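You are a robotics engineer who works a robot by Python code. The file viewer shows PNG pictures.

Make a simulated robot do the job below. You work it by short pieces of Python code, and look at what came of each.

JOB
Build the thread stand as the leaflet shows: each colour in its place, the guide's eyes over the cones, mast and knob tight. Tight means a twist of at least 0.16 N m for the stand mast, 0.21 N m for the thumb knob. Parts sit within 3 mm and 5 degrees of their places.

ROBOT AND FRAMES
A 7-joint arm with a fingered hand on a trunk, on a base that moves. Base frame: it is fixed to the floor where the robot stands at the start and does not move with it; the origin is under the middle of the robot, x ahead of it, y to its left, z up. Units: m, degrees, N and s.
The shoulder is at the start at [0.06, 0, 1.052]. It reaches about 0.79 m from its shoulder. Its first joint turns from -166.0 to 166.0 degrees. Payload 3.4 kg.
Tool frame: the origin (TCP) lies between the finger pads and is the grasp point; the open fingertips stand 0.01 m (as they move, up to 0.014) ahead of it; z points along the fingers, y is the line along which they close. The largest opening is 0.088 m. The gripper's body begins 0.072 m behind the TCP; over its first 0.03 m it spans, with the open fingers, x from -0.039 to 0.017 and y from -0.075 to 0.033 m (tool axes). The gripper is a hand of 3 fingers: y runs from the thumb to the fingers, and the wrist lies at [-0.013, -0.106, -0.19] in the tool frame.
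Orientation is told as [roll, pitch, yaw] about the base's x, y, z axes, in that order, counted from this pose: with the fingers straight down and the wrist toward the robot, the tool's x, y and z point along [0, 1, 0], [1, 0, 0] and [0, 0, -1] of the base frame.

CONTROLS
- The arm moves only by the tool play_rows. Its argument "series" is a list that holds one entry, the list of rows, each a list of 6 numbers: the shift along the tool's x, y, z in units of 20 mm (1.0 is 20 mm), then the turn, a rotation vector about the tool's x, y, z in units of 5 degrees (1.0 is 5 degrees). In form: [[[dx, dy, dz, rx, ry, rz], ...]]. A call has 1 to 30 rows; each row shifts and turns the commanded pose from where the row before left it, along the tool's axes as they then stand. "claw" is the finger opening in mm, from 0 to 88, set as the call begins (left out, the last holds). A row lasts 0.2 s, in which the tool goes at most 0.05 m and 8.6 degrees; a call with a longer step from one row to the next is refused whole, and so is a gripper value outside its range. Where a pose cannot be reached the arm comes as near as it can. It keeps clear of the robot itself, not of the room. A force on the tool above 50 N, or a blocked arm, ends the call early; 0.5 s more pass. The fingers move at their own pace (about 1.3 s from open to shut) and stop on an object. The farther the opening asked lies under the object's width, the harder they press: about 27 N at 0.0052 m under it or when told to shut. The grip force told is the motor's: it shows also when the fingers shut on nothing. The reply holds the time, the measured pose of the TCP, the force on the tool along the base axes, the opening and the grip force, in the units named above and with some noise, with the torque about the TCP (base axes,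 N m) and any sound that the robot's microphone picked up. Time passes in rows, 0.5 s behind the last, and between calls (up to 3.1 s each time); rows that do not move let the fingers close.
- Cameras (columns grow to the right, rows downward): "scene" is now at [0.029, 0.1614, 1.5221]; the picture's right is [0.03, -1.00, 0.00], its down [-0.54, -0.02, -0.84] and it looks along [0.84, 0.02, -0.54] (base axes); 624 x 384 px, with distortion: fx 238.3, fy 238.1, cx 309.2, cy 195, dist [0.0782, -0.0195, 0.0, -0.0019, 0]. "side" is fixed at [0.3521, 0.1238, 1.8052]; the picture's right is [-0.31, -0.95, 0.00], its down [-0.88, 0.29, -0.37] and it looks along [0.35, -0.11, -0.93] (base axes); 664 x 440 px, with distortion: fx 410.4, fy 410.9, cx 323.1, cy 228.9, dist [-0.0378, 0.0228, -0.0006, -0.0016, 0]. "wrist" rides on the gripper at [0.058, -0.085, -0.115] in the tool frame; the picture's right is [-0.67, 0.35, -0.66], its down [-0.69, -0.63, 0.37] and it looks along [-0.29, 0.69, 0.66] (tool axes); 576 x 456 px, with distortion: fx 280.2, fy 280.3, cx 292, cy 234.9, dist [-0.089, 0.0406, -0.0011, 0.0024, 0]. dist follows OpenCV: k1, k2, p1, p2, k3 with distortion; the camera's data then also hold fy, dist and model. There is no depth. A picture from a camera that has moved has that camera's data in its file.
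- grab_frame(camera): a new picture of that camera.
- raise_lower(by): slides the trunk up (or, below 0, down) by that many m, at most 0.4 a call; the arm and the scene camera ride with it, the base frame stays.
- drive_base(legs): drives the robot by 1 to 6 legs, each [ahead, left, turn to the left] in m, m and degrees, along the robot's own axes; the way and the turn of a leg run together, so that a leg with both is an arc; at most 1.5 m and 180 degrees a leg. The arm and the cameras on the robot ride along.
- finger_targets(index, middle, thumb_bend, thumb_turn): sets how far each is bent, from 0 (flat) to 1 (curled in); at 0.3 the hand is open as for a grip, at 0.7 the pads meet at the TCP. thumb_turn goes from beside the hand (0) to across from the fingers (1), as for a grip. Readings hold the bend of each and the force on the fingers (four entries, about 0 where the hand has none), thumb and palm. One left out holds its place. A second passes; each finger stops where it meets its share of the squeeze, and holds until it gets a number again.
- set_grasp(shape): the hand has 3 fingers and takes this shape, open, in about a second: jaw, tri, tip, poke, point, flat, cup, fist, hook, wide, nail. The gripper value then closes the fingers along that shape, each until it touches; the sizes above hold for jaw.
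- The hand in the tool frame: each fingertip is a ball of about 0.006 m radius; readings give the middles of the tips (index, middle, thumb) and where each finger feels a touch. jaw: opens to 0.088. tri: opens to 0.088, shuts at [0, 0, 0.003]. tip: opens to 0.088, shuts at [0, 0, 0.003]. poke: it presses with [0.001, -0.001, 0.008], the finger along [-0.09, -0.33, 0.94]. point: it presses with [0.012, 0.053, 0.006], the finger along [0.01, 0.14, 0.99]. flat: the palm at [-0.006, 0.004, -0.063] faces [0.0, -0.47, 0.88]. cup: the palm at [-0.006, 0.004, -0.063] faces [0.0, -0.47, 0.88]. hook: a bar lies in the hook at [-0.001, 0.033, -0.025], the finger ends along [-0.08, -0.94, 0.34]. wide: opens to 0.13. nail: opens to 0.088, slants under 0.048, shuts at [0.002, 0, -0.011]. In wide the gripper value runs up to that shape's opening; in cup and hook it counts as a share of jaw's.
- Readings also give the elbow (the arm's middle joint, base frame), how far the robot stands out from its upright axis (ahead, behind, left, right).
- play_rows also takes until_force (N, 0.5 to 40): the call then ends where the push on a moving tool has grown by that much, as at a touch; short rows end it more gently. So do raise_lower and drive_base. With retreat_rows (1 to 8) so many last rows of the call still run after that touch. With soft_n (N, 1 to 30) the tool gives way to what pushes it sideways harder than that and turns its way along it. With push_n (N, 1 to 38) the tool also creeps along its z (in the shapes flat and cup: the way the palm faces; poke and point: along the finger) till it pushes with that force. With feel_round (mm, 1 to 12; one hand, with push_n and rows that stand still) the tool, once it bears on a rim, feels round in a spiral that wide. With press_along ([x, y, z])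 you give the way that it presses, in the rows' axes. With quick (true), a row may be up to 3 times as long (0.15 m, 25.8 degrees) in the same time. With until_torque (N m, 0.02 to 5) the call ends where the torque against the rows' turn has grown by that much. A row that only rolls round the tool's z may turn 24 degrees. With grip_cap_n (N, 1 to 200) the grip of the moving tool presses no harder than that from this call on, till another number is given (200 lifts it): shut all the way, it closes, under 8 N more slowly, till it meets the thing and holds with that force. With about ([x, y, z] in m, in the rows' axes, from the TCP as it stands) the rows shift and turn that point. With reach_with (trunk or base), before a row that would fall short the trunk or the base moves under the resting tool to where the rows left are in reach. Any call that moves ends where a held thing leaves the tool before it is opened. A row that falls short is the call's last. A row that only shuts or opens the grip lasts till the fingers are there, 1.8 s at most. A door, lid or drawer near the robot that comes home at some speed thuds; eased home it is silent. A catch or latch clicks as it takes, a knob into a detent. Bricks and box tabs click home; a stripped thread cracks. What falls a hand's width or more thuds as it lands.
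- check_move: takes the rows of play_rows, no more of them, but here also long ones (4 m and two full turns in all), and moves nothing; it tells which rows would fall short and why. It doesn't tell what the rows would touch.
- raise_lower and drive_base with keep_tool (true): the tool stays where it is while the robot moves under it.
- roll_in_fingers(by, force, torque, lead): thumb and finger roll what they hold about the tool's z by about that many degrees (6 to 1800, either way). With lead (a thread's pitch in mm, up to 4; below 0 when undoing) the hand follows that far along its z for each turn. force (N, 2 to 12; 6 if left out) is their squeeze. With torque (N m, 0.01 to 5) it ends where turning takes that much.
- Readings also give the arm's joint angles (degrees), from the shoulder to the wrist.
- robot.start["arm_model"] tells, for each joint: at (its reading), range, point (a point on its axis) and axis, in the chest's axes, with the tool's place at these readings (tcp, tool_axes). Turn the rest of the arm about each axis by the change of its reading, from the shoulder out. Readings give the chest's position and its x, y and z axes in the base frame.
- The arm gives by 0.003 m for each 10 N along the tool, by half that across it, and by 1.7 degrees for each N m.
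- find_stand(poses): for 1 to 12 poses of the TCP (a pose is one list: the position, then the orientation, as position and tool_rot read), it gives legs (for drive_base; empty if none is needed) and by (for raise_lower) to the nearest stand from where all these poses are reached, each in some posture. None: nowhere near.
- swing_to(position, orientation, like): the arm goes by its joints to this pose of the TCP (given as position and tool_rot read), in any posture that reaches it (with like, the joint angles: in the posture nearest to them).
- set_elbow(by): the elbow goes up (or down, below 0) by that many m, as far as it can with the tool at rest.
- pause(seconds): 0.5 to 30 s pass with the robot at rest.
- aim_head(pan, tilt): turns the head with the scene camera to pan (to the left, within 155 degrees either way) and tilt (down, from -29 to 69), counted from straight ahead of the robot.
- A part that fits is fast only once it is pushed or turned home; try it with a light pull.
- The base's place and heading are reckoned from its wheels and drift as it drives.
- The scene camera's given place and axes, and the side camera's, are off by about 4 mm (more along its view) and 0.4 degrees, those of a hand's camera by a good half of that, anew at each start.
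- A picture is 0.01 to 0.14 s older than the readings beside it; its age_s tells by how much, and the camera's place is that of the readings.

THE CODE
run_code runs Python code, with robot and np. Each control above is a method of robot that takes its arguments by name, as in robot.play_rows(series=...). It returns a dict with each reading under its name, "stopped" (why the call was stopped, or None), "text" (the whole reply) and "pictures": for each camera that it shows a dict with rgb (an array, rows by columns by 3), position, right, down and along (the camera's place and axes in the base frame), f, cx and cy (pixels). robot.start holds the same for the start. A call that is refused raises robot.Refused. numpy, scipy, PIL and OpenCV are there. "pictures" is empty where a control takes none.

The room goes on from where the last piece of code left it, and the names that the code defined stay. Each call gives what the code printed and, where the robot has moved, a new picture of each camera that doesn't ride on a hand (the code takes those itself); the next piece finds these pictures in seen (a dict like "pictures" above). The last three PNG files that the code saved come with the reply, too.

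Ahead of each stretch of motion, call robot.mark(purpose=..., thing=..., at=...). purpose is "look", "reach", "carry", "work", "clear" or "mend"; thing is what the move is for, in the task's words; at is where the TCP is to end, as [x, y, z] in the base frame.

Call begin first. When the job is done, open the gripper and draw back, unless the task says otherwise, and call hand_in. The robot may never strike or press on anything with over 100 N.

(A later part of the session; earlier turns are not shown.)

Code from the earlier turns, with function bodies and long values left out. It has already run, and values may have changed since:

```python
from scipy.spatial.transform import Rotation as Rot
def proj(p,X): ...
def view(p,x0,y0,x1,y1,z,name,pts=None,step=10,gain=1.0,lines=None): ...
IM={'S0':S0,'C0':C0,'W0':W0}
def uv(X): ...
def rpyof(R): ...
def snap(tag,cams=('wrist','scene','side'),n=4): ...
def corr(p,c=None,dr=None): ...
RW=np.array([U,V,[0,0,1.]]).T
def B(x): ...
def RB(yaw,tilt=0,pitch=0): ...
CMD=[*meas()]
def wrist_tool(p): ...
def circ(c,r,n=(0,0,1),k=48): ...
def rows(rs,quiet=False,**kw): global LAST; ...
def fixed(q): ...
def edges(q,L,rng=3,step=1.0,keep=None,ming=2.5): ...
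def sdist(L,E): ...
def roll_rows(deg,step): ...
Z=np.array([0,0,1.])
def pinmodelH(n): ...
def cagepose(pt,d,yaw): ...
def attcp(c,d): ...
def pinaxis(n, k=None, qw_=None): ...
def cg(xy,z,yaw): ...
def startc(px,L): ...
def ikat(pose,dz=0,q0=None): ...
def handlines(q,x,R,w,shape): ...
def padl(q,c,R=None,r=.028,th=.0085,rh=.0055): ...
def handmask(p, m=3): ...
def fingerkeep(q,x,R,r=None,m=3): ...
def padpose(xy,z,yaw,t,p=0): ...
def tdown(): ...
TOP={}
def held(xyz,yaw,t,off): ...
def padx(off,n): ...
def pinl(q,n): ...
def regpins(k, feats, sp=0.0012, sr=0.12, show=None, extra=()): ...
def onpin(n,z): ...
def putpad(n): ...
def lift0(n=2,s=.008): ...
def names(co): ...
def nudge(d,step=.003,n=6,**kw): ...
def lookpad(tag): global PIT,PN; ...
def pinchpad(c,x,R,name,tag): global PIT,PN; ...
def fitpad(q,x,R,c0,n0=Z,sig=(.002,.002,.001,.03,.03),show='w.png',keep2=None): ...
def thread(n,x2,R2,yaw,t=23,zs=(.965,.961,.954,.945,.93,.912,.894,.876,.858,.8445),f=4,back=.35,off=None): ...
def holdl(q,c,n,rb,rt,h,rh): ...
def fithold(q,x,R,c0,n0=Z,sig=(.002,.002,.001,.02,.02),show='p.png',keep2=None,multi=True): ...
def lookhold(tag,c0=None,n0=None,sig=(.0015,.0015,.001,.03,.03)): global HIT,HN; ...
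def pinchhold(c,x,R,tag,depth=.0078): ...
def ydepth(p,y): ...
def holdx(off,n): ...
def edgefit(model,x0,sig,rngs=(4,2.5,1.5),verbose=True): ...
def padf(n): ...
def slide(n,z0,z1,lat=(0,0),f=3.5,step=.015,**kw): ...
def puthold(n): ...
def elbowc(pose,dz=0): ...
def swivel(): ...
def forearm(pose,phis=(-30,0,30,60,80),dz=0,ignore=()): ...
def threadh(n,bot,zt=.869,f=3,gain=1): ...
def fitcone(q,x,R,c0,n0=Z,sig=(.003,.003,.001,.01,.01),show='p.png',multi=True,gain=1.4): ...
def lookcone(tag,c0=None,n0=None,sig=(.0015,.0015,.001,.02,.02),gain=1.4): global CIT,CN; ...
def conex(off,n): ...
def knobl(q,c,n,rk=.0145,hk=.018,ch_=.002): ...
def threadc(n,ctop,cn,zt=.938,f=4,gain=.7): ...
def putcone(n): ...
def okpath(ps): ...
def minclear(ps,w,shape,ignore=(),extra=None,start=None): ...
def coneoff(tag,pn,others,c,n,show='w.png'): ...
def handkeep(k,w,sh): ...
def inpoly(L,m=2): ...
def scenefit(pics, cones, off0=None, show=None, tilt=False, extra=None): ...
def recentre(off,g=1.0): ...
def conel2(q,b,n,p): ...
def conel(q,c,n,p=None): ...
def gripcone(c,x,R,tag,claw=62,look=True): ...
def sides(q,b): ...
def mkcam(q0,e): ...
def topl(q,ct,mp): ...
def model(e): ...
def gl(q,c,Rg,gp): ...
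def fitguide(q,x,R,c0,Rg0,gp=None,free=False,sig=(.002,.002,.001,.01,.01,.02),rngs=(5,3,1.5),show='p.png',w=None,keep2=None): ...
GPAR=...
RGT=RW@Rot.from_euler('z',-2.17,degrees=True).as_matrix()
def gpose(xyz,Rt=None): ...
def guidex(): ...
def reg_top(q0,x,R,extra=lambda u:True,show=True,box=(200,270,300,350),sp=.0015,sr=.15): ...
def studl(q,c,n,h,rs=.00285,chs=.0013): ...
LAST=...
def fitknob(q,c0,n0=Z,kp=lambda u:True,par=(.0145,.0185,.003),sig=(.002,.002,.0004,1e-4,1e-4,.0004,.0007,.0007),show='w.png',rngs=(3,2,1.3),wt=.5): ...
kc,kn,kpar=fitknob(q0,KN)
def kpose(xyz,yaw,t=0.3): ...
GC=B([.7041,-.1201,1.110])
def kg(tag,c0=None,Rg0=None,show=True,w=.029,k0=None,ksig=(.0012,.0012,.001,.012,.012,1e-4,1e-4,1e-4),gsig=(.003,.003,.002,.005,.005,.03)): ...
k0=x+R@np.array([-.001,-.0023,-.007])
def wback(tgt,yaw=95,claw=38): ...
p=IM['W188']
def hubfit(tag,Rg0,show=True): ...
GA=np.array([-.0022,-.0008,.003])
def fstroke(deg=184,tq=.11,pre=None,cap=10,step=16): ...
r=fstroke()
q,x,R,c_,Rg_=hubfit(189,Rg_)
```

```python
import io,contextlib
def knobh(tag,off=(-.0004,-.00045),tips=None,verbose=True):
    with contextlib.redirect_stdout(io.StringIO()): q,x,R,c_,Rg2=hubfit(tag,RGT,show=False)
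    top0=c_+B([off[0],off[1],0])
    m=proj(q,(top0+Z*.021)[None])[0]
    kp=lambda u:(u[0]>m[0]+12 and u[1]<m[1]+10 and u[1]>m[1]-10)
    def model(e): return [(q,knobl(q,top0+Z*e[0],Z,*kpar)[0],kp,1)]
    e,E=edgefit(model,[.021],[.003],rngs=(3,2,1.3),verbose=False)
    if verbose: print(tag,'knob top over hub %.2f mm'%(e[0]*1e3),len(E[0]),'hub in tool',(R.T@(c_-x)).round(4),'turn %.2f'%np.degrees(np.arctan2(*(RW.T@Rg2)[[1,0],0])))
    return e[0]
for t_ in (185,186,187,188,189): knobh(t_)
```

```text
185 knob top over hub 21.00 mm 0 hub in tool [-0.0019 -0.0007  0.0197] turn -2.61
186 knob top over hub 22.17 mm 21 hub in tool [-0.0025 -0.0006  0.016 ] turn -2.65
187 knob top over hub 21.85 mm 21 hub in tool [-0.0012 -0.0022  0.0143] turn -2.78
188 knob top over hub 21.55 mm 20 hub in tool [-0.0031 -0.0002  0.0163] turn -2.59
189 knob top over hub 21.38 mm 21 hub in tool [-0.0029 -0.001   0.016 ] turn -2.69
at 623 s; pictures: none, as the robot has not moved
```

```python
TAG=[189];WB=np.array([.0008,0,.0008])
def hubtool(cams=('wrist',)):
    TAG[0]+=1;snap(TAG[0],cams,n=4)
    with contextlib.redirect_stdout(io.StringIO()): q,x,R,c_,Rg2=hubfit(TAG[0],RGT,show=False)
    h=knobh(TAG[0]);return R.T@(c_-x),np.degrees(np.arctan2(*(RW.T@Rg2)[[1,0],0])),h
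def cycle(ht,zt,deg=184):
    global WB
    want=np.array([-.0028,-.0005,zt]);x_,R_=CMD
    e=R_@(ht-want)*np.array([.7,.7,.8])
    r=wback(uv(x_+R_@GA+e)+WB)
    if r['stopped']: return None,r
    ht,turn,h=hubtool()
    d=ht-want;WB=WB+uv(CMD[1]@d)*.4
    if abs(turn+2.6)>1: return None,r
    r=fstroke(deg,pre=d*.8 if np.linalg.norm(d)>.0016 else None)
    ht,turn,h=hubtool()
    bad=r['stopped'] or abs(turn+2.6)>1 or np.linalg.norm(r['ft_force'][:2])>5 or ht[2]<.0125
    return (None if bad else ht),r
ht=np.array([-0.0029,-0.001,0.016])
for zt in (.0160,.0156):
    ht,r=cycle(ht,zt)
    if ht is None: break
```

```text
t 626.5 uv [ 0.7003 -0.1179  1.1284] rot [ 0.  -0.4 94.8] F [ 0.1 -0.5  0. ] T [-0.008 -0.018  0.01 ] w 0.0372 gf 0.1 ff [0.1, 0.0, 0.0, 0.0, 0.0, 0.0] q [-15.4, 32.5, -25.0, 55.0, 50.6, 99.7, -94.6] stopped: None
   | joints allow a turn about the tool's z of: [190.0, -20.0]
    cam [ 0.7023 -0.118   1.1278] [-0.11 -0.48 94.84]    fk [ 0.7021 -0.1196  1.1288] [ 0.09 -0.4  94.81]    fused [ 0.7015 -0.1185  1.1283] [-0.01 -0.43 94.81]
190 knob top over hub 21.03 mm 21 hub in tool [-0.003  -0.0014  0.0162] turn -2.64
t 630.5 uv [ 0.7065 -0.1202  1.1286] rot [  0.5   0.2 -89.2] F [ 0.5 -3.8  0.9] T [-0.036 -0.006  0.04 ] w 0.0167 gf 10.0 ff [6.3, 6.4, 0.0, 0.1, 8.3, 0.1] q [-42.3, 42.5, -38.0, 42.0, -12.2, 108.6, 97.2] stopped: None
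   | touch: [[0.0063, 0.0084, 0.0034], [-0.0071, 0.0119, 0.0037], [-0.0008, -0.0148, 0.0016]]
   | joints allow a turn about the tool's z of: [0.0, -200.0]
    cam [ 0.7065 -0.1225  1.1282] [  0.46   0.37 -89.19]    fk [ 0.7084 -0.1224  1.1289] [  0.39   0.26 -89.25]    fused [ 0.7071 -0.1217  1.1286] [  0.45   0.28 -89.22]
axis [ 0.705  -0.1209  1.1255] [[0.0076, 0.0109, 0.004], [-0.0071, 0.015, 0.0042], [-0.001, -0.0182, 0.0018]]
191 knob top over hub 20.75 mm 20 hub in tool [-0.0035 -0.0029  0.0164] turn -2.75
t 634.1 uv [ 0.702  -0.1177  1.1298] rot [-0.1 -0.3 94.9] F [0.6 0.7 0.6] T [-0.017 -0.014 -0.01 ] w 0.0389 gf 0.0 ff [0.0, 0.1, 0.1, 0.1, 0.1, 0.0] q [-12.2, 32.1, -19.1, 54.3, 47.6, 98.7, -93.4] stopped: None
   | joints allow a turn about the tool's z of: [190.0, -20.0]
    cam [ 0.702  -0.1177  1.1293] [-0.09 -0.45 94.98]    fk [ 0.703  -0.1186  1.1302] [-0.09 -0.44 94.92]    fused [ 0.7023 -0.118   1.1298] [-0.09 -0.4  94.93]
192 knob top over hub 20.54 mm 20 hub in tool [-0.0021 -0.0017  0.0171] turn -2.61
t 637.8 uv [ 0.7069 -0.1206  1.1278] rot [  0.3   0.2 -89.1] F [ 2.2 -2.4  0. ] T [-0.018  0.008  0.04 ] w 0.0192 gf 9.5 ff [4.5, 7.5, 0.0, 0.1, 8.2, 0.1] q [-39.6, 41.4, -30.8, 41.8, -16.9, 109.3, 98.8] stopped: None
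   | touch: [[0.0051, 0.0097, 0.0026], [-0.0078, 0.0132, 0.0038], [0.0001, -0.0151, 0.0025]]
   | joints allow a turn about the tool's z of: [0.0, -200.0]
    cam [ 0.7082 -0.1215  1.1284] [  0.21   0.18 -89.03]    fk [ 0.7082 -0.1219  1.1285] [  0.09   0.2  -89.09]    fused [ 0.7078 -0.1214  1.1283] [  0.2    0.19 -89.08]
axis [ 0.7055 -0.1206  1.1253] [[0.0077, 0.0127, 0.0034], [-0.0077, 0.0156, 0.0039], [0.0, -0.0197, 0.0018]]
193 knob top over hub 20.26 mm 20 hub in tool [-0.0036 -0.0024  0.0158] turn -2.69
at 638 s; pictures: scene, side
```

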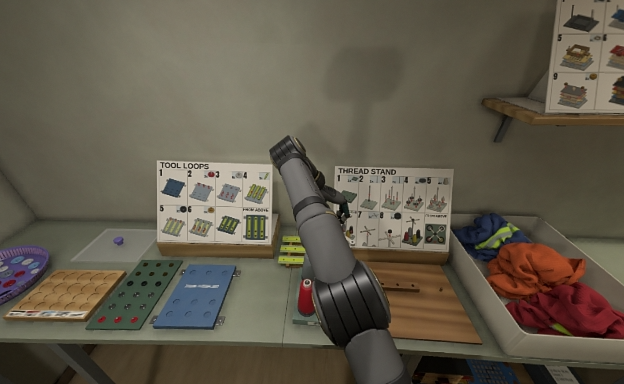

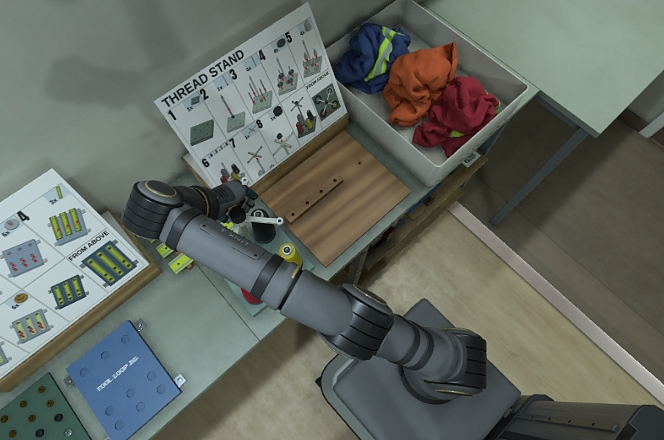

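```python
for zt in (.0153,.0150):
    ht,r=cycle(ht,zt)
    if ht is None: break
```

```text
t 641.5 uv [ 0.7035 -0.1182  1.1289] rot [-0.3 -0.1 95.3] F [ 0.4 -1.   0.1] T [-0.022 -0.001 -0.02 ] w 0.0383 gf 0.0 ff [0.0, 0.0, 0.1, 0.0, 0.0, 0.0] q [-9.5, 31.7, -14.2, 54.4, 44.7, 97.7, -93.0] stopped: None
   | joints allow a turn about the tool's z of: [190.0, -20.0]
    cam [ 0.703  -0.1175  1.1276] [-0.34 -0.07 95.42]    fk [ 0.7035 -0.1196  1.1288] [-0.29 -0.15 95.21]    fused [ 0.7033 -0.1184  1.1285] [-0.31 -0.11 95.3 ]
194 knob top over hub 20.18 mm 20 hub in tool [-0.0017 -0.0015  0.0163] turn -2.53
t 645.1 uv [ 0.7061 -0.1198  1.1267] rot [  0.4   0.4 -88.7] F [ 2.1 -0.9  0.4] T [-0.018  0.008  0.02 ] w 0.0212 gf 10.4 ff [4.1, 5.3, 0.0, 0.0, 8.0, 0.1] q [-37.8, 39.7, -25.0, 43.5, -20.6, 108.6, 100.6] stopped: None
   | touch: [[0.0048, 0.0108, 0.0028], [-0.0075, 0.0129, 0.0032], [-0.0009, -0.0135, 0.002]]
   | joints allow a turn about the tool's z of: [0.0, -200.0]
    cam [ 0.7078 -0.1205  1.1257] [  0.42   0.41 -88.67]    fk [ 0.708  -0.1207  1.1272] [  0.38   0.43 -88.65]    fused [ 0.7073 -0.1203  1.1265] [  0.4    0.41 -88.68]
axis [ 0.7051 -0.1196  1.1235] [[0.0072, 0.0141, 0.0036], [-0.0061, 0.0173, 0.002], [-0.0002, -0.0179, 0.0023]]
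195 knob top over hub 19.77 mm 18 hub in tool [-0.0033 -0.0014  0.0144] turn -2.70
t 648.9 uv [ 0.7009 -0.1187  1.1274] rot [-0.5 -0.2 94.8] F [ 0.5 -0.2 -0.3] T [-0.019  0.031  0.   ] w 0.0364 gf 0.0 ff [0.1, 0.0, 0.0, 0.0, 0.0, 0.0] q [-7.3, 30.6, -10.2, 55.9, 42.5, 96.2, -92.6] stopped: None
   | joints allow a turn about the tool's z of: [190.0, -20.0]
    cam [ 0.7004 -0.1188  1.1269] [-0.64 -0.23 95.05]    fk [ 0.7024 -0.1202  1.1279] [-0.49 -0.22 94.88]    fused [ 0.7012 -0.1193  1.1274] [-0.54 -0.22 94.9 ]
196 knob top over hub 19.80 mm 18 hub in tool [-0.0029 -0.0004  0.0153] turn -2.48
t 652.8 uv [ 0.7064 -0.1205  1.1261] rot [  0.3   0.3 -89. ] F [ 1.9 -0.7 -0.6] T [-0.013 -0.005 -0.01 ] w 0.0202 gf 9.2 ff [3.3, 5.1, 0.1, 0.1, 6.3, 0.0] q [-35.7, 39.4, -20.5, 43.2, -23.3, 109.3, 101.9] stopped: None
   | touch: [[0.0054, 0.0097, 0.0021], [-0.0064, 0.0122, 0.0037], [-0.0014, -0.0159, 0.0026]]
   | joints allow a turn about the tool's z of: [0.0, -200.0]
    cam [ 0.7071 -0.1203  1.126 ] [  0.39   0.41 -88.97]    fk [ 0.7079 -0.1217  1.1272] [  0.38   0.4  -89.09]    fused [ 0.7071 -0.1209  1.1264] [  0.36   0.37 -89.02]
axis [ 0.7049 -0.1201  1.1234] [[0.0087, 0.0134, 0.0031], [-0.0072, 0.0162, 0.0034], [-0.0011, -0.019, 0.0021]]
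197 knob top over hub 19.34 mm 17 hub in tool [-0.0034 -0.0023  0.0143] turn -2.65
at 653 s; pictures: scene, side
```

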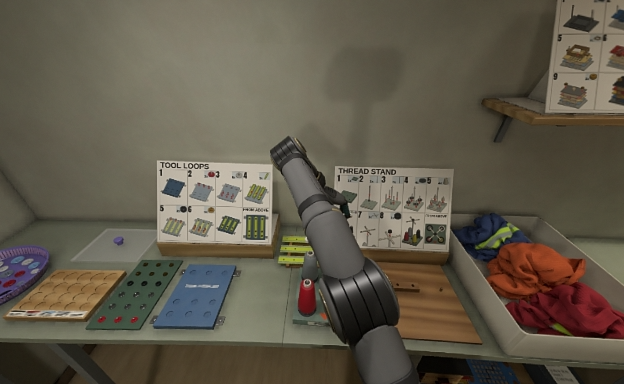

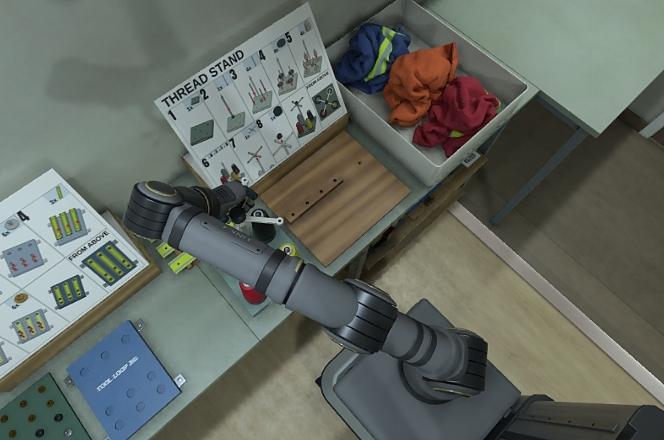

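```python
def cycle2(ht,zt,parts=(92,92),tq=.1):
    global WB
    want=np.array([-.0028,-.0005,zt]);x_,R_=CMD
    e=R_@(ht-want)*np.array([.7,.7,.8])
    r=wback(uv(x_+R_@GA+e)+WB)
    if r['stopped']: return None,r
    ht,turn,h=hubtool()
    d=ht-want;WB=WB+uv(CMD[1]@d)*.4
    if abs(turn+2.6)>1: return None,r
    for i,deg in enumerate(parts):
        if i==0: r=fstroke(deg,tq,pre=d*.8 if np.linalg.norm(d)>.0016 else None)
        else: r=rows(roll_rows(deg,16),about=GA.tolist(),soft_n=2.5,until_torque=tq)
        ht,turn,h=hubtool()
        if r['stopped'] or abs(turn+2.6)>1 or np.linalg.norm(r['ft_force'][:2])>5 or ht[2]<.0125 or abs(r['ft_torque'][2])>.085: return None,r
    return ht,r
ht,r=cycle2(ht,.0147)
_=hubfit(TAG[0],RGT)
```

```text
t 656.6 uv [ 0.7011 -0.1188  1.1271] rot [-0.6 -0.3 94.9] F [-0.3 -0.1  0.8] T [ 0.001 -0.022  0.   ] w 0.0373 gf 0.0 ff [0.0, 0.0, 0.0, 0.0, 0.1, 0.0] q [-5.3, 30.2, -6.6, 56.4, 40.6, 95.3, -91.9] stopped: None
   | joints allow a turn about the tool's z of: [190.0, -20.0]
    cam [ 0.7001 -0.1185  1.1265] [-0.61 -0.11 94.87]    fk [ 0.7019 -0.12    1.1271] [-0.46 -0.19 94.72]    fused [ 0.701  -0.1191  1.1269] [-0.56 -0.2  94.83]
198 knob top over hub 19.28 mm 16 hub in tool [-0.0034 -0.0007  0.0151] turn -2.62
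t 659.4 uv [ 0.7046 -0.1163  1.126 ] rot [ 0.6 -0.1  2.9] F [2.2 1.1 0.1] T [ 0.015 -0.04   0.05 ] w 0.0185 gf 9.5 ff [4.5, 6.1, 0.1, 0.1, 8.1, 0.1] q [-27.2, 3.1, -11.7, 92.7, -9.0, 48.2, 17.1] stopped: None
   | touch: [[0.0056, 0.0102, 0.003], [-0.0066, 0.0133, 0.0041], [-0.0008, -0.0149, 0.0014]]
   | joints allow a turn about the tool's z of: [90.0, -110.0]
    cam [ 0.7055 -0.1167  1.1258] [ 0.5  -0.15  2.96]    fk [ 0.7052 -0.1178  1.1269] [ 0.61 -0.02  2.87]    fused [ 0.7051 -0.1169  1.1262] [ 0.57 -0.09  2.91]
axis [ 0.7044 -0.1192  1.1232] [[0.0078, 0.0129, 0.0032], [-0.0067, 0.0164, 0.0046], [-0.0004, -0.0186, 0.0017]]
199 knob top over hub 19.62 mm 18 hub in tool [-0.0028 -0.0011  0.0145] turn -2.72
t 661.7 uv [ 0.7066 -0.1217  1.1265] rot [  0.1   0.2 -89.3] F [ 4.5 -1.2  0.9] T [-0.044 -0.024  0.01 ] w 0.0183 gf 9.3 ff [5.5, 6.1, 0.0, 0.0, 8.9, 0.0] q [-34.0, 39.5, -16.7, 42.5, -25.6, 110.3, 102.7] stopped: None
   | touch: [[0.0055, 0.0101, 0.0036], [-0.0068, 0.0121, 0.0043], [-0.0018, -0.0154, 0.002]]
   | joints allow a turn about the tool's z of: [0.0, -200.0]
    cam [ 0.7064 -0.1205  1.1254] [  0.13   0.22 -89.27]    fk [ 0.7076 -0.1214  1.127 ] [  0.1    0.25 -89.3 ]    fused [ 0.7069 -0.1212  1.1263] [  0.11   0.22 -89.29]
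200 knob top over hub 18.85 mm 15 hub in tool [-0.0031 -0.0023  0.0141] turn -2.68
hub top [ 0.7033 -0.1181  1.1113] tilt [ 0.04 -0.16] turn -2.68 in tool [-0.0031 -0.0023  0.0141] [0, 0, 0, 49, 123, 0, 24, 0, 0, 23, 57]
at 662 s; pictures: scene, side, w.png, p.png
```

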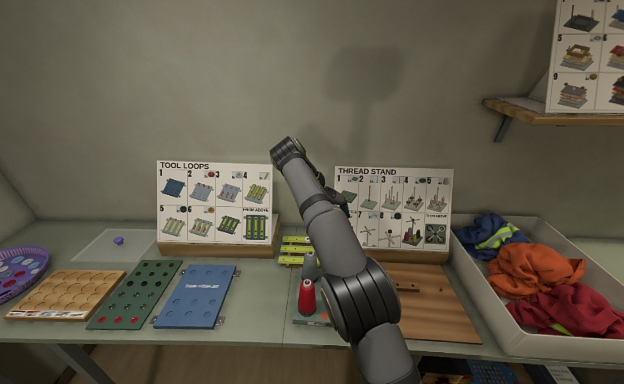

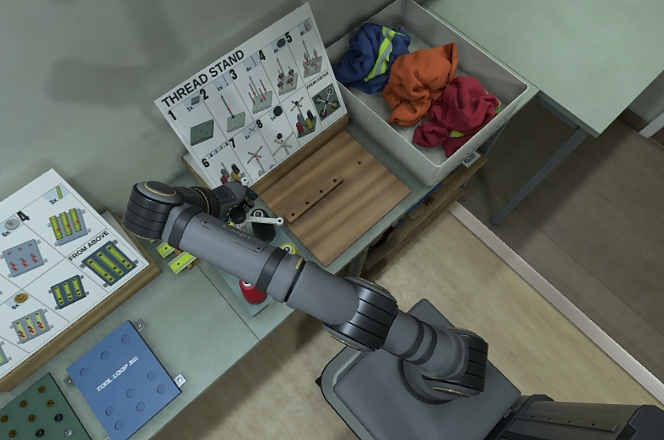

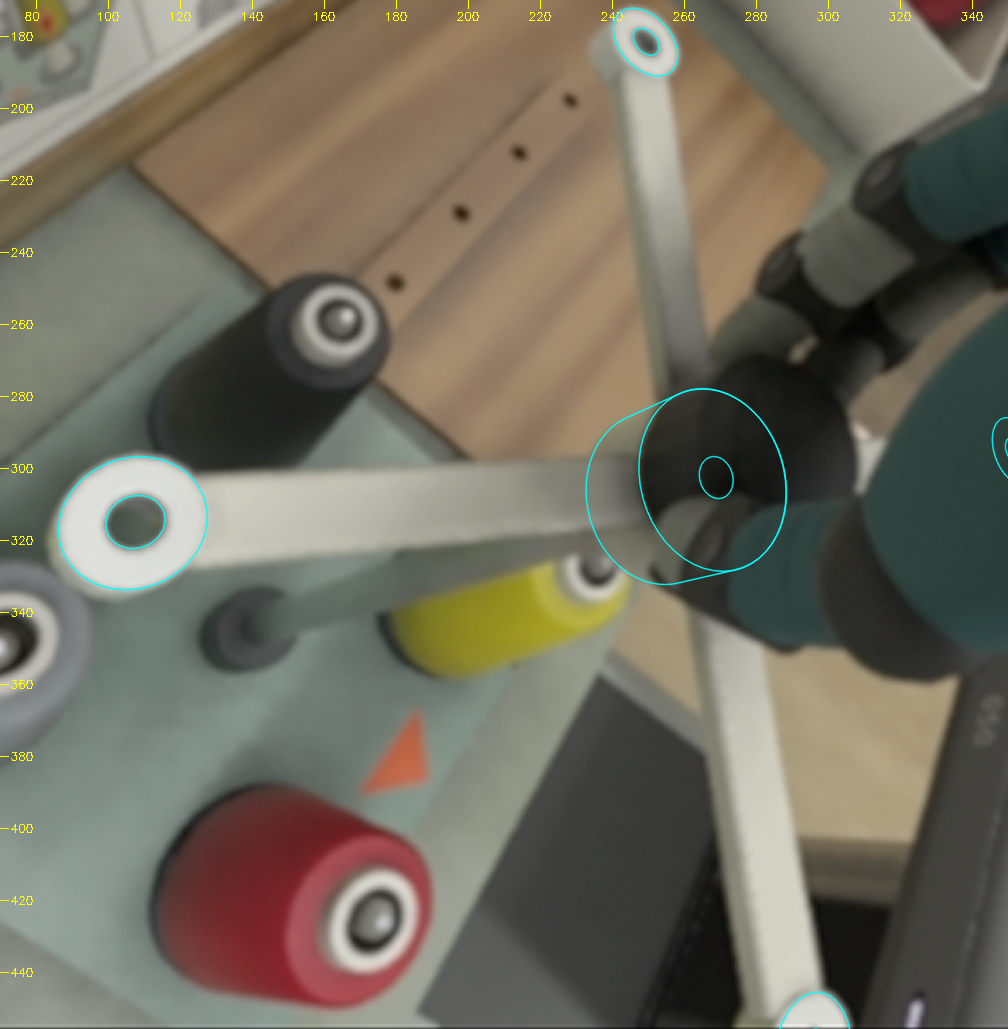

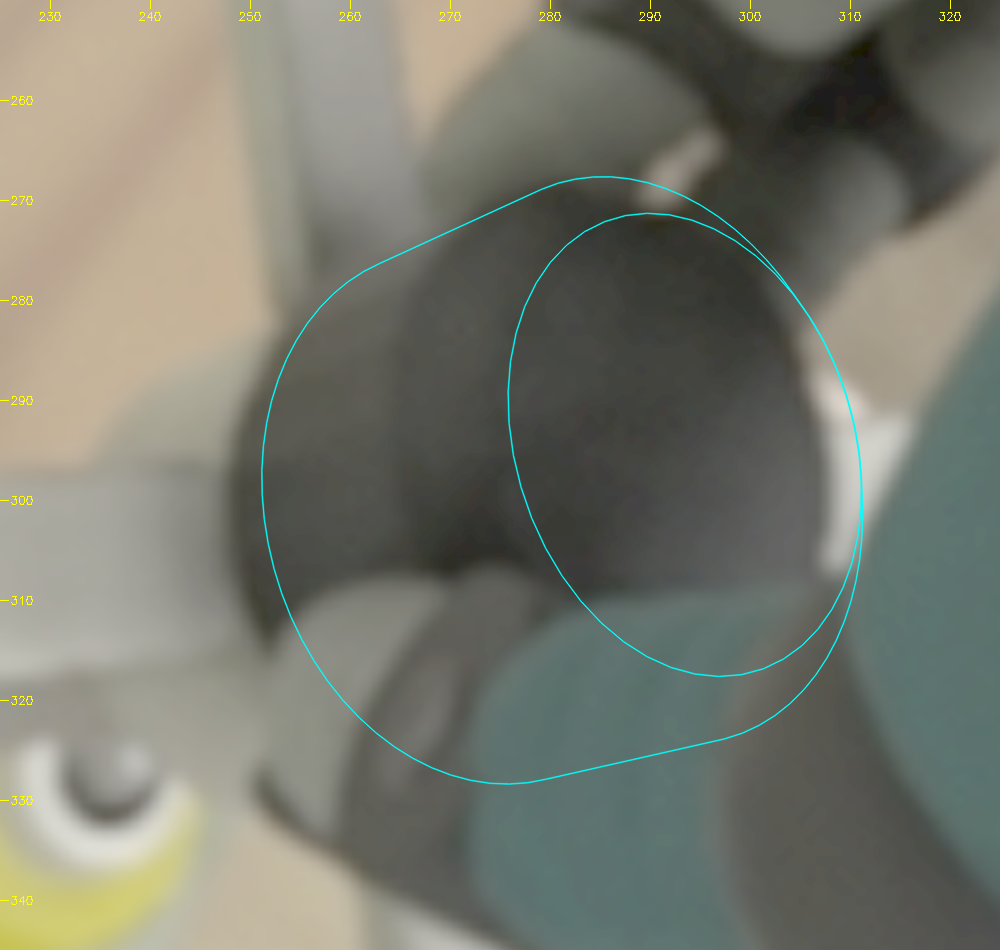

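```python
ht,r=cycle2(np.array([-0.0031,-0.0023,0.0141]),.0143)
_=hubfit(TAG[0],RGT)
```

```text
t 665.3 uv [ 0.7008 -0.1199  1.1265] rot [-0.6 -0.1 95.2] F [0.1 0.1 0.2] T [-0.009  0.004  0.04 ] w 0.0382 gf 0.0 ff [0.0, 0.0, 0.0, 0.1, 0.1, 0.0] q [-3.4, 30.4, -3.5, 55.9, 39.0, 95.2, -91.5] stopped: None
   | joints allow a turn about the tool's z of: [190.0, -20.0]
    cam [ 0.7015 -0.1184  1.1264] [-0.52 -0.14 95.16]    fk [ 0.7022 -0.1209  1.1274] [-0.47 -0.12 95.04]    fused [ 0.7015 -0.1198  1.1268] [-0.53 -0.12 95.13]
201 knob top over hub 18.84 mm 14 hub in tool [-0.003   0.0001  0.0147] turn -2.65
t 668.2 uv [ 0.7042 -0.1169  1.1264] rot [ 0.4 -0.2  3.3] F [ 0.2  2.2 -0.1] T [0.039 0.037 0.   ] w 0.0215 gf 10.1 ff [4.3, 4.7, 0.1, 0.0, 8.6, 0.1] q [-24.3, 3.0, -8.7, 92.8, -9.3, 48.1, 16.8] stopped: None
   | touch: [[0.0048, 0.0107, 0.0035], [-0.0069, 0.0127, 0.0033], [0.0003, -0.0135, 0.0018]]
   | joints allow a turn about the tool's z of: [90.0, -110.0]
    cam [ 0.7039 -0.1167  1.1263] [ 0.28 -0.19  3.32]    fk [ 0.705  -0.1183  1.127 ] [ 0.33 -0.13  3.25]    fused [ 0.7044 -0.1173  1.1266] [ 0.34 -0.17  3.29]
axis [ 0.7037 -0.1195  1.1236] [[0.0083, 0.0142, 0.0028], [-0.0085, 0.0169, 0.0035], [0.0001, -0.0183, 0.0026]]
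202 knob top over hub 19.25 mm 16 hub in tool [-0.0022 -0.0005  0.0145] turn -2.70
t 670.3 uv [ 0.7066 -0.1194  1.1261] rot [  0.4   0.5 -88.8] F [ 2.1 -0.3  1.3] T [ 0.01  -0.026  0.02 ] w 0.0204 gf 9.2 ff [3.6, 4.2, 0.0, 0.0, 6.7, 0.1] q [-32.8, 38.7, -13.8, 43.5, -27.3, 109.9, 103.2] stopped: None
   | touch: [[0.0045, 0.0116, 0.0036], [-0.0059, 0.0134, 0.0024], [-0.0013, -0.0141, 0.0023]]
   | joints allow a turn about the tool's z of: [0.0, -200.0]
    cam [ 0.7065 -0.1197  1.1254] [  0.18   0.39 -88.6 ]    fk [ 0.7074 -0.1216  1.1266] [  0.13   0.39 -88.84]    fused [ 0.7068 -0.1202  1.1261] [  0.24   0.43 -88.75]
203 knob top over hub 18.35 mm 12 hub in tool [-0.0027 -0.0014  0.0141] turn -2.56
hub top [ 0.7038 -0.1182  1.1113] tilt [ 0.01 -0.13] turn -2.56 in tool [-0.0027 -0.0014  0.0141] [0, 0, 0, 48, 121, 0, 28, 0, 0, 23, 57]
at 670 s; pictures: scene, side, w.png, p.png
```

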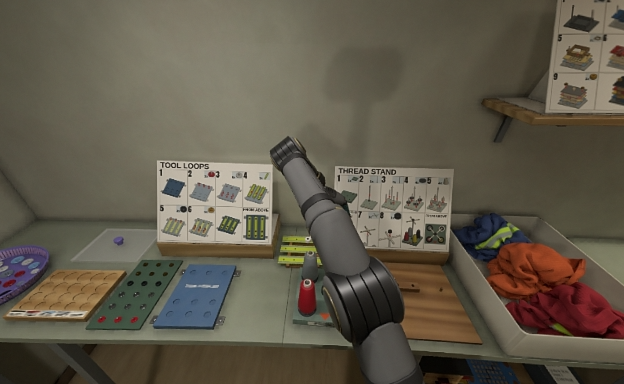

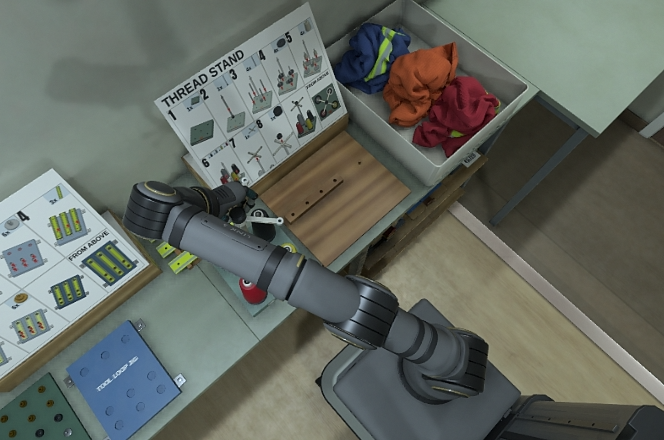

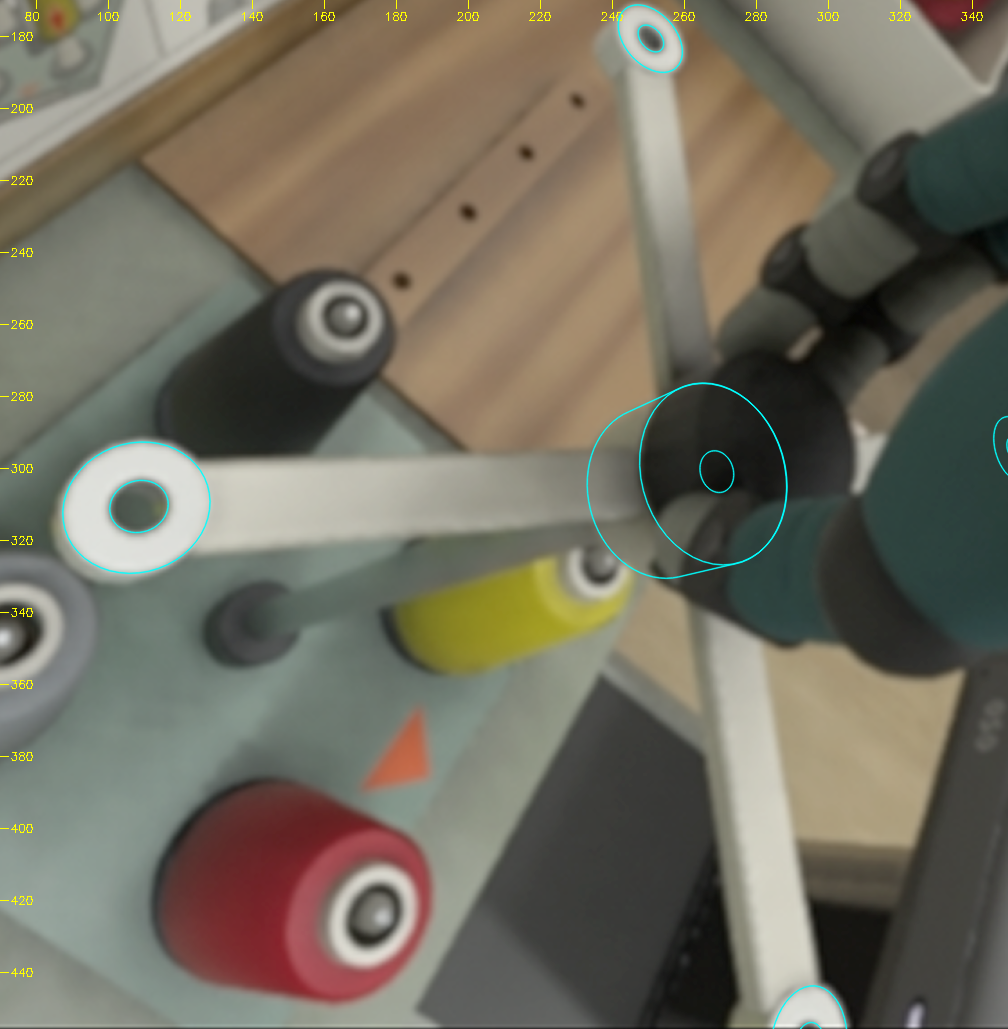

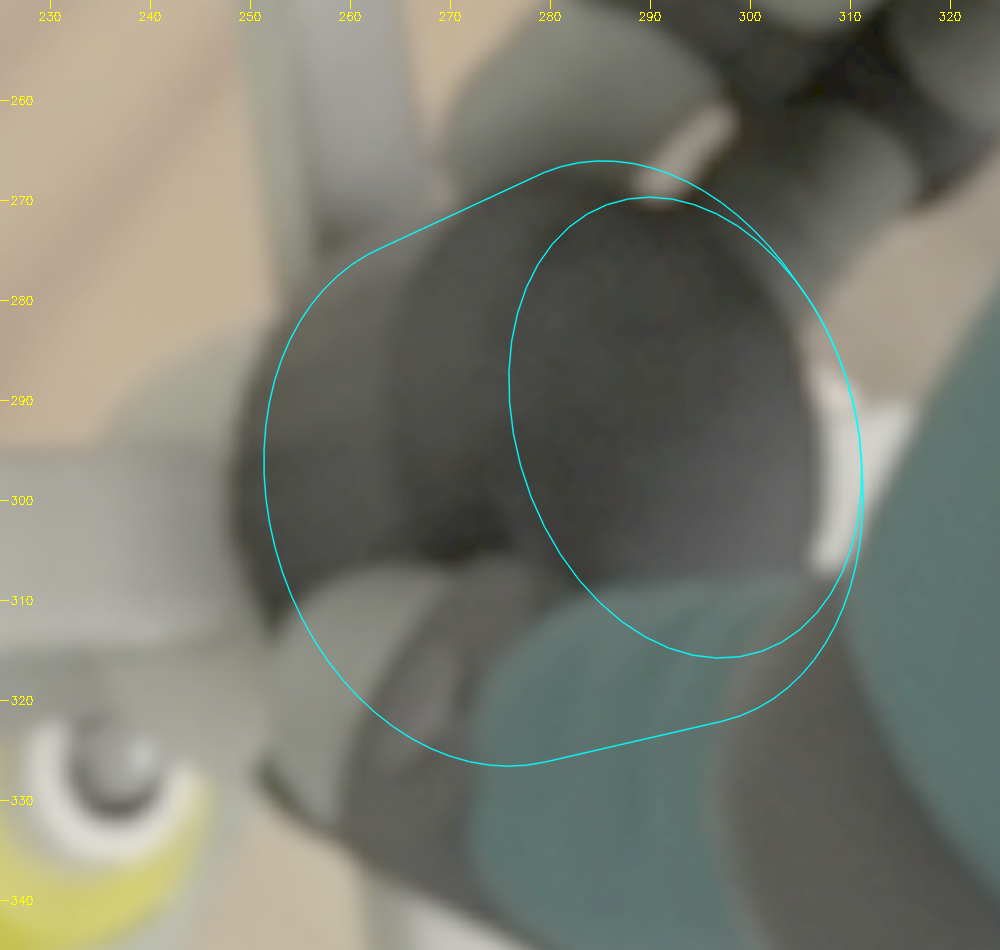

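```python
ht,r=cycle2(np.array([-0.0027,-0.0014,0.0141]),.0139)
_=hubfit(TAG[0],RGT)
```

```text
t 674.2 uv [ 0.7017 -0.1194  1.1256] rot [-0.6 -0.3 95.1] F [ 0.  -0.2  0.1] T [-0.014  0.017 -0.03 ] w 0.0375 gf 0.1 ff [0.0, 0.0, 0.0, 0.1, 0.1, 0.1] q [-1.6, 30.7, -0.6, 55.8, 37.8, 94.7, -91.1] stopped: None
   | joints allow a turn about the tool's z of: [190.0, -20.0]
    cam [ 0.7028 -0.1198  1.1254] [-0.58 -0.43 95.19]    fk [ 0.7033 -0.121   1.1257] [-0.41 -0.4  95.04]    fused [ 0.7026 -0.12    1.1256] [-0.53 -0.38 95.11]
204 knob top over hub 21.69 mm 4 hub in tool [-0.002   0.0008  0.0134] turn -2.57
t 677.5 uv [ 0.7037 -0.1172  1.1244] rot [ 0.4 -0.4  4.4] F [-1.2  1.   0.2] T [-0.027  0.012  0.08 ] w 0.0209 gf 9.8 ff [4.7, 5.1, 0.1, 0.1, 9.7, 0.0] q [-21.6, 3.0, -6.4, 93.2, -8.2, 47.3, 14.9] stopped: stopped in row 8: the torque grew by the amount asked; the commanded pose is now the measured one
   | touch: [[0.0057, 0.0123, 0.0026], [-0.007, 0.0127, 0.0025], [-0.002, -0.0146, 0.0022]]
   | joints allow a turn about the tool's z of: [100.0, -110.0]
   | stopped in row 8: the torque grew by the amount asked; the commanded pose is now the measured one
    cam [ 0.7058 -0.1167  1.1243] [ 0.45 -0.31  4.57]    fk [ 0.705  -0.1184  1.1245] [ 0.46 -0.29  4.37]    fused [ 0.7048 -0.1174  1.1244] [ 0.44 -0.33  4.44]
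axis [ 0.7042 -0.1197  1.1214] [[0.0077, 0.015, 0.003], [-0.0067, 0.0174, 0.0027], [-0.0022, -0.0184, 0.0016]]
205 knob top over hub 20.91 mm 21 hub in tool [-0.0033 -0.0014  0.0156] turn -2.29
hub top [ 0.7047 -0.12    1.1087] tilt [-0.14 -0.09] turn -2.29 in tool [-0.0033 -0.0014  0.0156] [0, 0, 0, 18, 28, 20, 40, 0, 23, 0, 0]
at 677 s; pictures: scene, side, w.png, p.png
```

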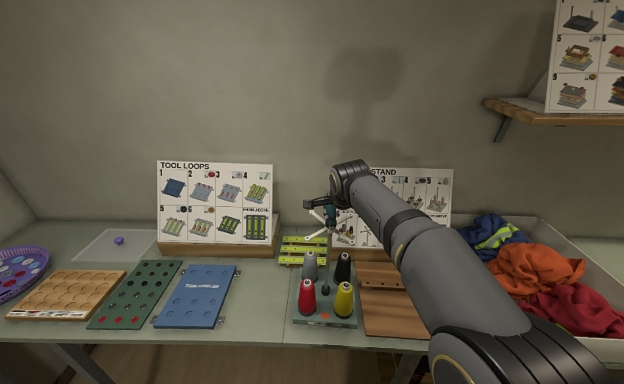

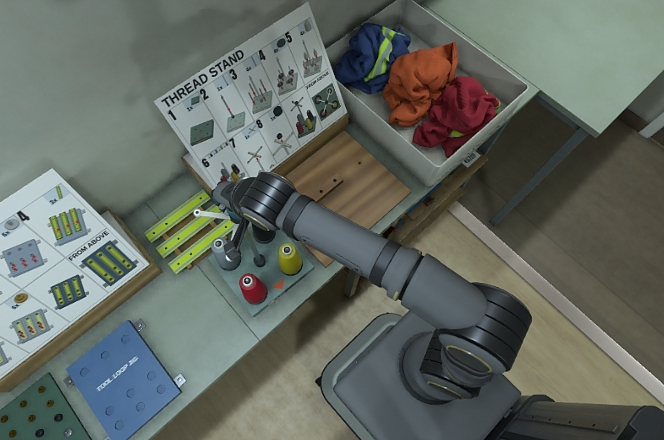

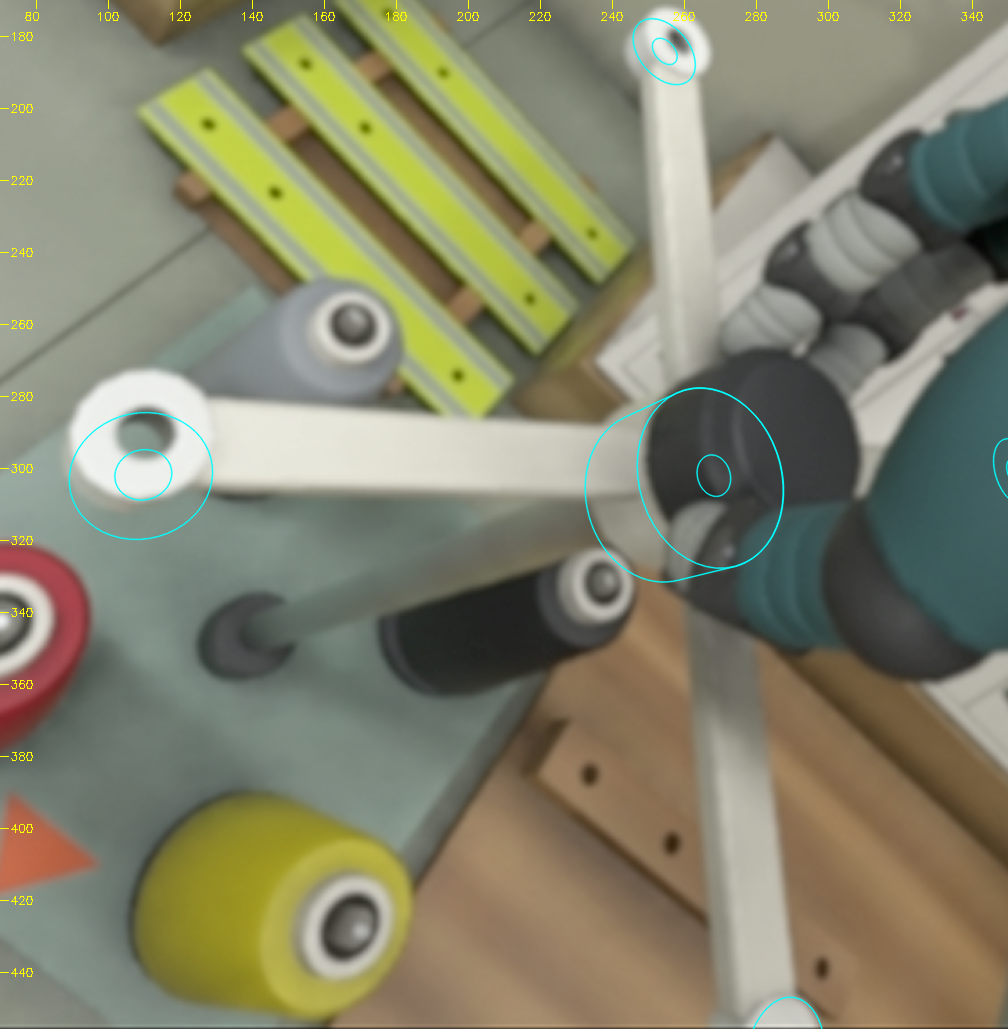

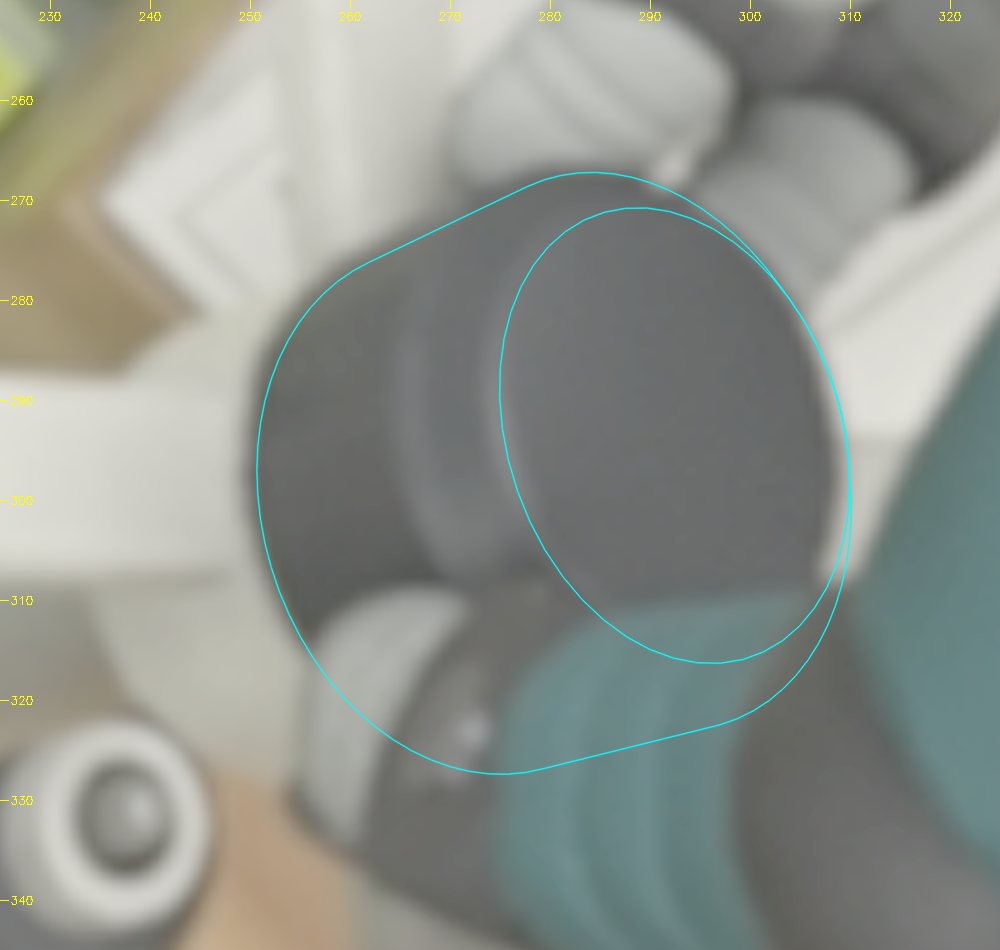

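```python
def gturn(tag,guess=(-2.5,-5,-7.5,-10,0,2.5),show=True):
    p=IM['W%d'%tag];q=fixed(corr(p));x,R=wrist_tool(p)
    out=inpoly(knobl(q,GC+Z*.021,Z,.018,.03,.002)[0],2);best=None
    for g in guess:
        with contextlib.redirect_stdout(io.StringIO()):
            c_,Rg2,_=fitguide(q,x,R,GC+B([0,.001,.001]),RW@Rot.from_euler('z',g,degrees=True).as_matrix(),sig=(.003,.003,.002,.004,.004,.03),rngs=(6,4,2.5,1.5),show=None,keep2=out)
        sc=0
        for nm,l_ in gl(q,c_,Rg2,GPAR)[3:]:
            E=edges(q,l_,1.2);sc+=(np.abs(sdist(l_,E))<.5).sum() if len(E) else 0
        if best is None or sc>best[0]: best=(sc,c_,Rg2)
    sc,c_,Rg2=best;t=np.degrees(np.arctan2(*(RW.T@Rg2)[[1,0],0]))
    print(tag,'score',sc,'turn %.2f'%t,'hub',uv(c_),'in tool',(R.T@(c_-x)).round(4),'tilt',np.degrees((RW.T@Rg2)[:2,2]).round(2))
    if show: view(q,60,150,350,456,3.4,'w.png',step=20,gain=1.2,lines=[l for _,l in gl(q,c_,Rg2,GPAR)]+[proj(q,circ(TOP[n],.004)) for n in TOP])
    return q,x,R,c_,Rg2,t
_=gturn(204,show=False);q,x,R,c_,Rg_,t_=gturn(205)
print(LAST['text'])
s=fixed(corr(seen['side'])) if 'cam' in seen['side'] else None
```

```text
204 score 228 turn -2.57 hub [ 0.7049 -0.1188  1.112 ] in tool [-0.002   0.0008  0.0134] tilt [ 0.05 -0.01]
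205 score 211 turn -4.06 hub [ 0.7053 -0.1186  1.1115] in tool [-0.0019 -0.0007  0.0128] tilt [0.12 0.01]
clock: 677.5
position: [0.6899, 0.1817, 1.1244]
tool_rot: [0.4, -0.4, 28.6]
ft_force: [-1.5, 0.4, 0.2]
ft_torque: [-0.03, 0.0, 0.08]
gripper_width: 0.0209
gripper_force: 9.8
shape: tri
bend: [0.62, 0.6, 0.6, 1.0]
finger forces: [4.7, 5.1, 0.1, 0.1, 9.7, 0.0]
fingertips: [[0.0077, 0.015, 0.003], [-0.0067, 0.0174, 0.0027], [-0.0022, -0.0184, 0.0016]]
touch: [[0.0057, 0.0123, 0.0026], [-0.007, 0.0127, 0.0025], [-0.002, -0.0146, 0.0022]]
joint angles: [-21.6, 3.0, -6.4, 93.2, -8.2, 47.3, 14.9]
elbow: [0.3666, -0.0823, 1.3108]
joints allow a turn about the tool's z of: [100.0, -110.0]
trunk travel left (down, up): [-0.528, 0.062]
robot x, y, heading: [0.2687, -0.1405, 24.1]
stands out: [0.562, 0.269, 0.277, 0.26]
chest position: [0.2724, -0.1381, 1.0545]
chest axes: [[0.9106, 0.4134, 0.0007], [-0.4134, 0.9106, -0.0009], [-0.001, 0.0005, 1.0]]
head pan, tilt: [1.7, 33.0]
stopped in row 8: the torque grew by the amount asked; the commanded pose is now the measured one
at 677 s; pictures: w.png
```

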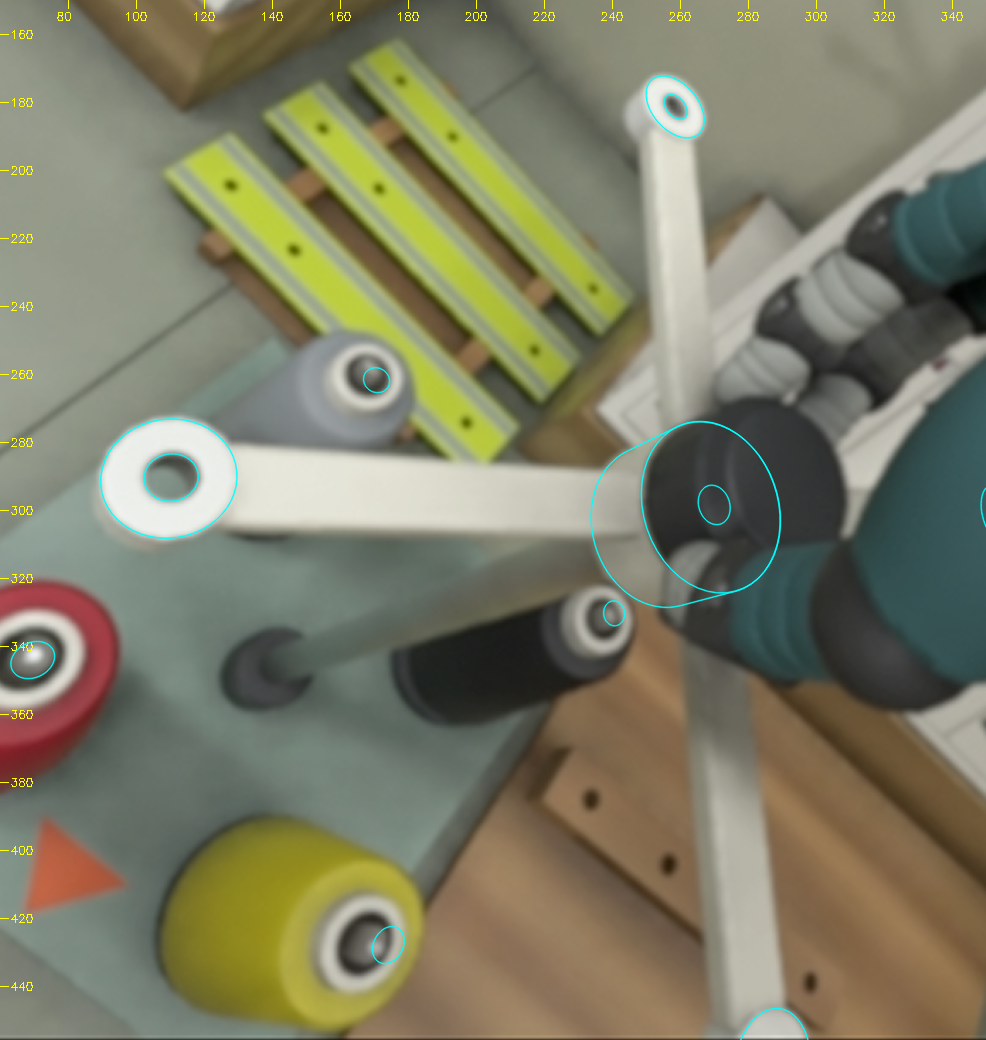

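```python
robot.mark(purpose='work',thing='tighten the thumb knob',at=list(map(float,CMD[0])))
r=rows([[0]*6]*4,claw=0,grip_cap_n=27,soft_n=2.5)
print(r['fingertips'])
TAG[0]+=1;snap(TAG[0],('wrist',),n=4);q,x,R,c_,Rg_,t_=gturn(TAG[0],guess=(-4,-6),show=False)
if np.linalg.norm(r['ft_force'][:2])<5 and r['gripper_force']>15:
    r=rows([[0,0,0,0,0,.5]]*3+[[0]*6]*2,about=GA.tolist(),until_torque=.12)
    print(r['fingertips'])
    TAG[0]+=1;snap(TAG[0],('wrist',),n=4);q,x,R,c_,Rg_,t_=gturn(TAG[0],guess=(-4,-6,-8,-10,-12))
```

```text
t 678.5 uv [ 0.7043 -0.1153  1.1253] rot [ 0.5 -0.4  4.5] F [-1.9  2.2 -1.7] T [0.008 0.018 0.09 ] w 0.0171 gf 26.6 ff [10.7, 13.0, 0.0, 0.0, 25.2, 0.0] q [-21.6, 3.1, -6.3, 93.1, -8.1, 47.4, 14.8] stopped: None
   | mean force: [-2.65, 0.61, -0.04]
   | touch: [[0.0058, 0.0107, 0.0032], [-0.0071, 0.013, 0.003], [-0.0029, -0.0138, 0.0018]]
   | joints allow a turn about the tool's z of: [100.0, -110.0]
    cam [ 0.7053 -0.1162  1.1248] [ 0.36 -0.21  4.63]    fk [ 0.7047 -0.1169  1.1241] [ 0.46 -0.17  4.53]    fused [ 0.7047 -0.1161  1.1247] [ 0.44 -0.26  4.55]
[[0.006, 0.0134, 0.0036], [-0.0088, 0.0162, 0.0028], [-0.0026, -0.0177, 0.0011]]
206 score 206 turn -3.69 hub [ 0.7049 -0.1191  1.1118] in tool [-0.0029 -0.0007  0.0129] tilt [0.16 0.03]
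t 679.9 uv [ 0.7045 -0.1148  1.1251] rot [ 0.4 -0.4 -2.1] F [-1.3  3.9 -0.3] T [-0.032  0.026  0.17 ] w 0.017 gf 27.4 ff [12.3, 15.5, 0.0, 0.0, 27.6, 0.0] q [-23.3, 3.4, -5.9, 92.8, -14.9, 49.0, 26.3] stopped: None
   | mean force: [-3.42, 3.6, 0.29]
   | touch: [[0.005, 0.0102, 0.0031], [-0.0081, 0.0145, 0.0027], [-0.0037, -0.0143, 0.0021]]
   | joints allow a turn about the tool's z of: [90.0, -110.0]
    cam [ 0.7055 -0.1165  1.1243] [ 0.26 -0.49 -2.04]    fk [ 0.7047 -0.116   1.1242] [ 0.42 -0.39 -2.13]    fused [ 0.7049 -0.1158  1.1245] [ 0.36 -0.43 -2.09]
[[0.0073, 0.0118, 0.0025], [-0.0065, 0.017, 0.0033], [-0.0051, -0.0172, 0.0017]]
207 score 227 turn -4.18 hub [ 0.7049 -0.1199  1.1115] in tool [-0.0034 -0.0005  0.0128] tilt [ 0.1  -0.03]
at 680 s; pictures: scene, side, w.png
```

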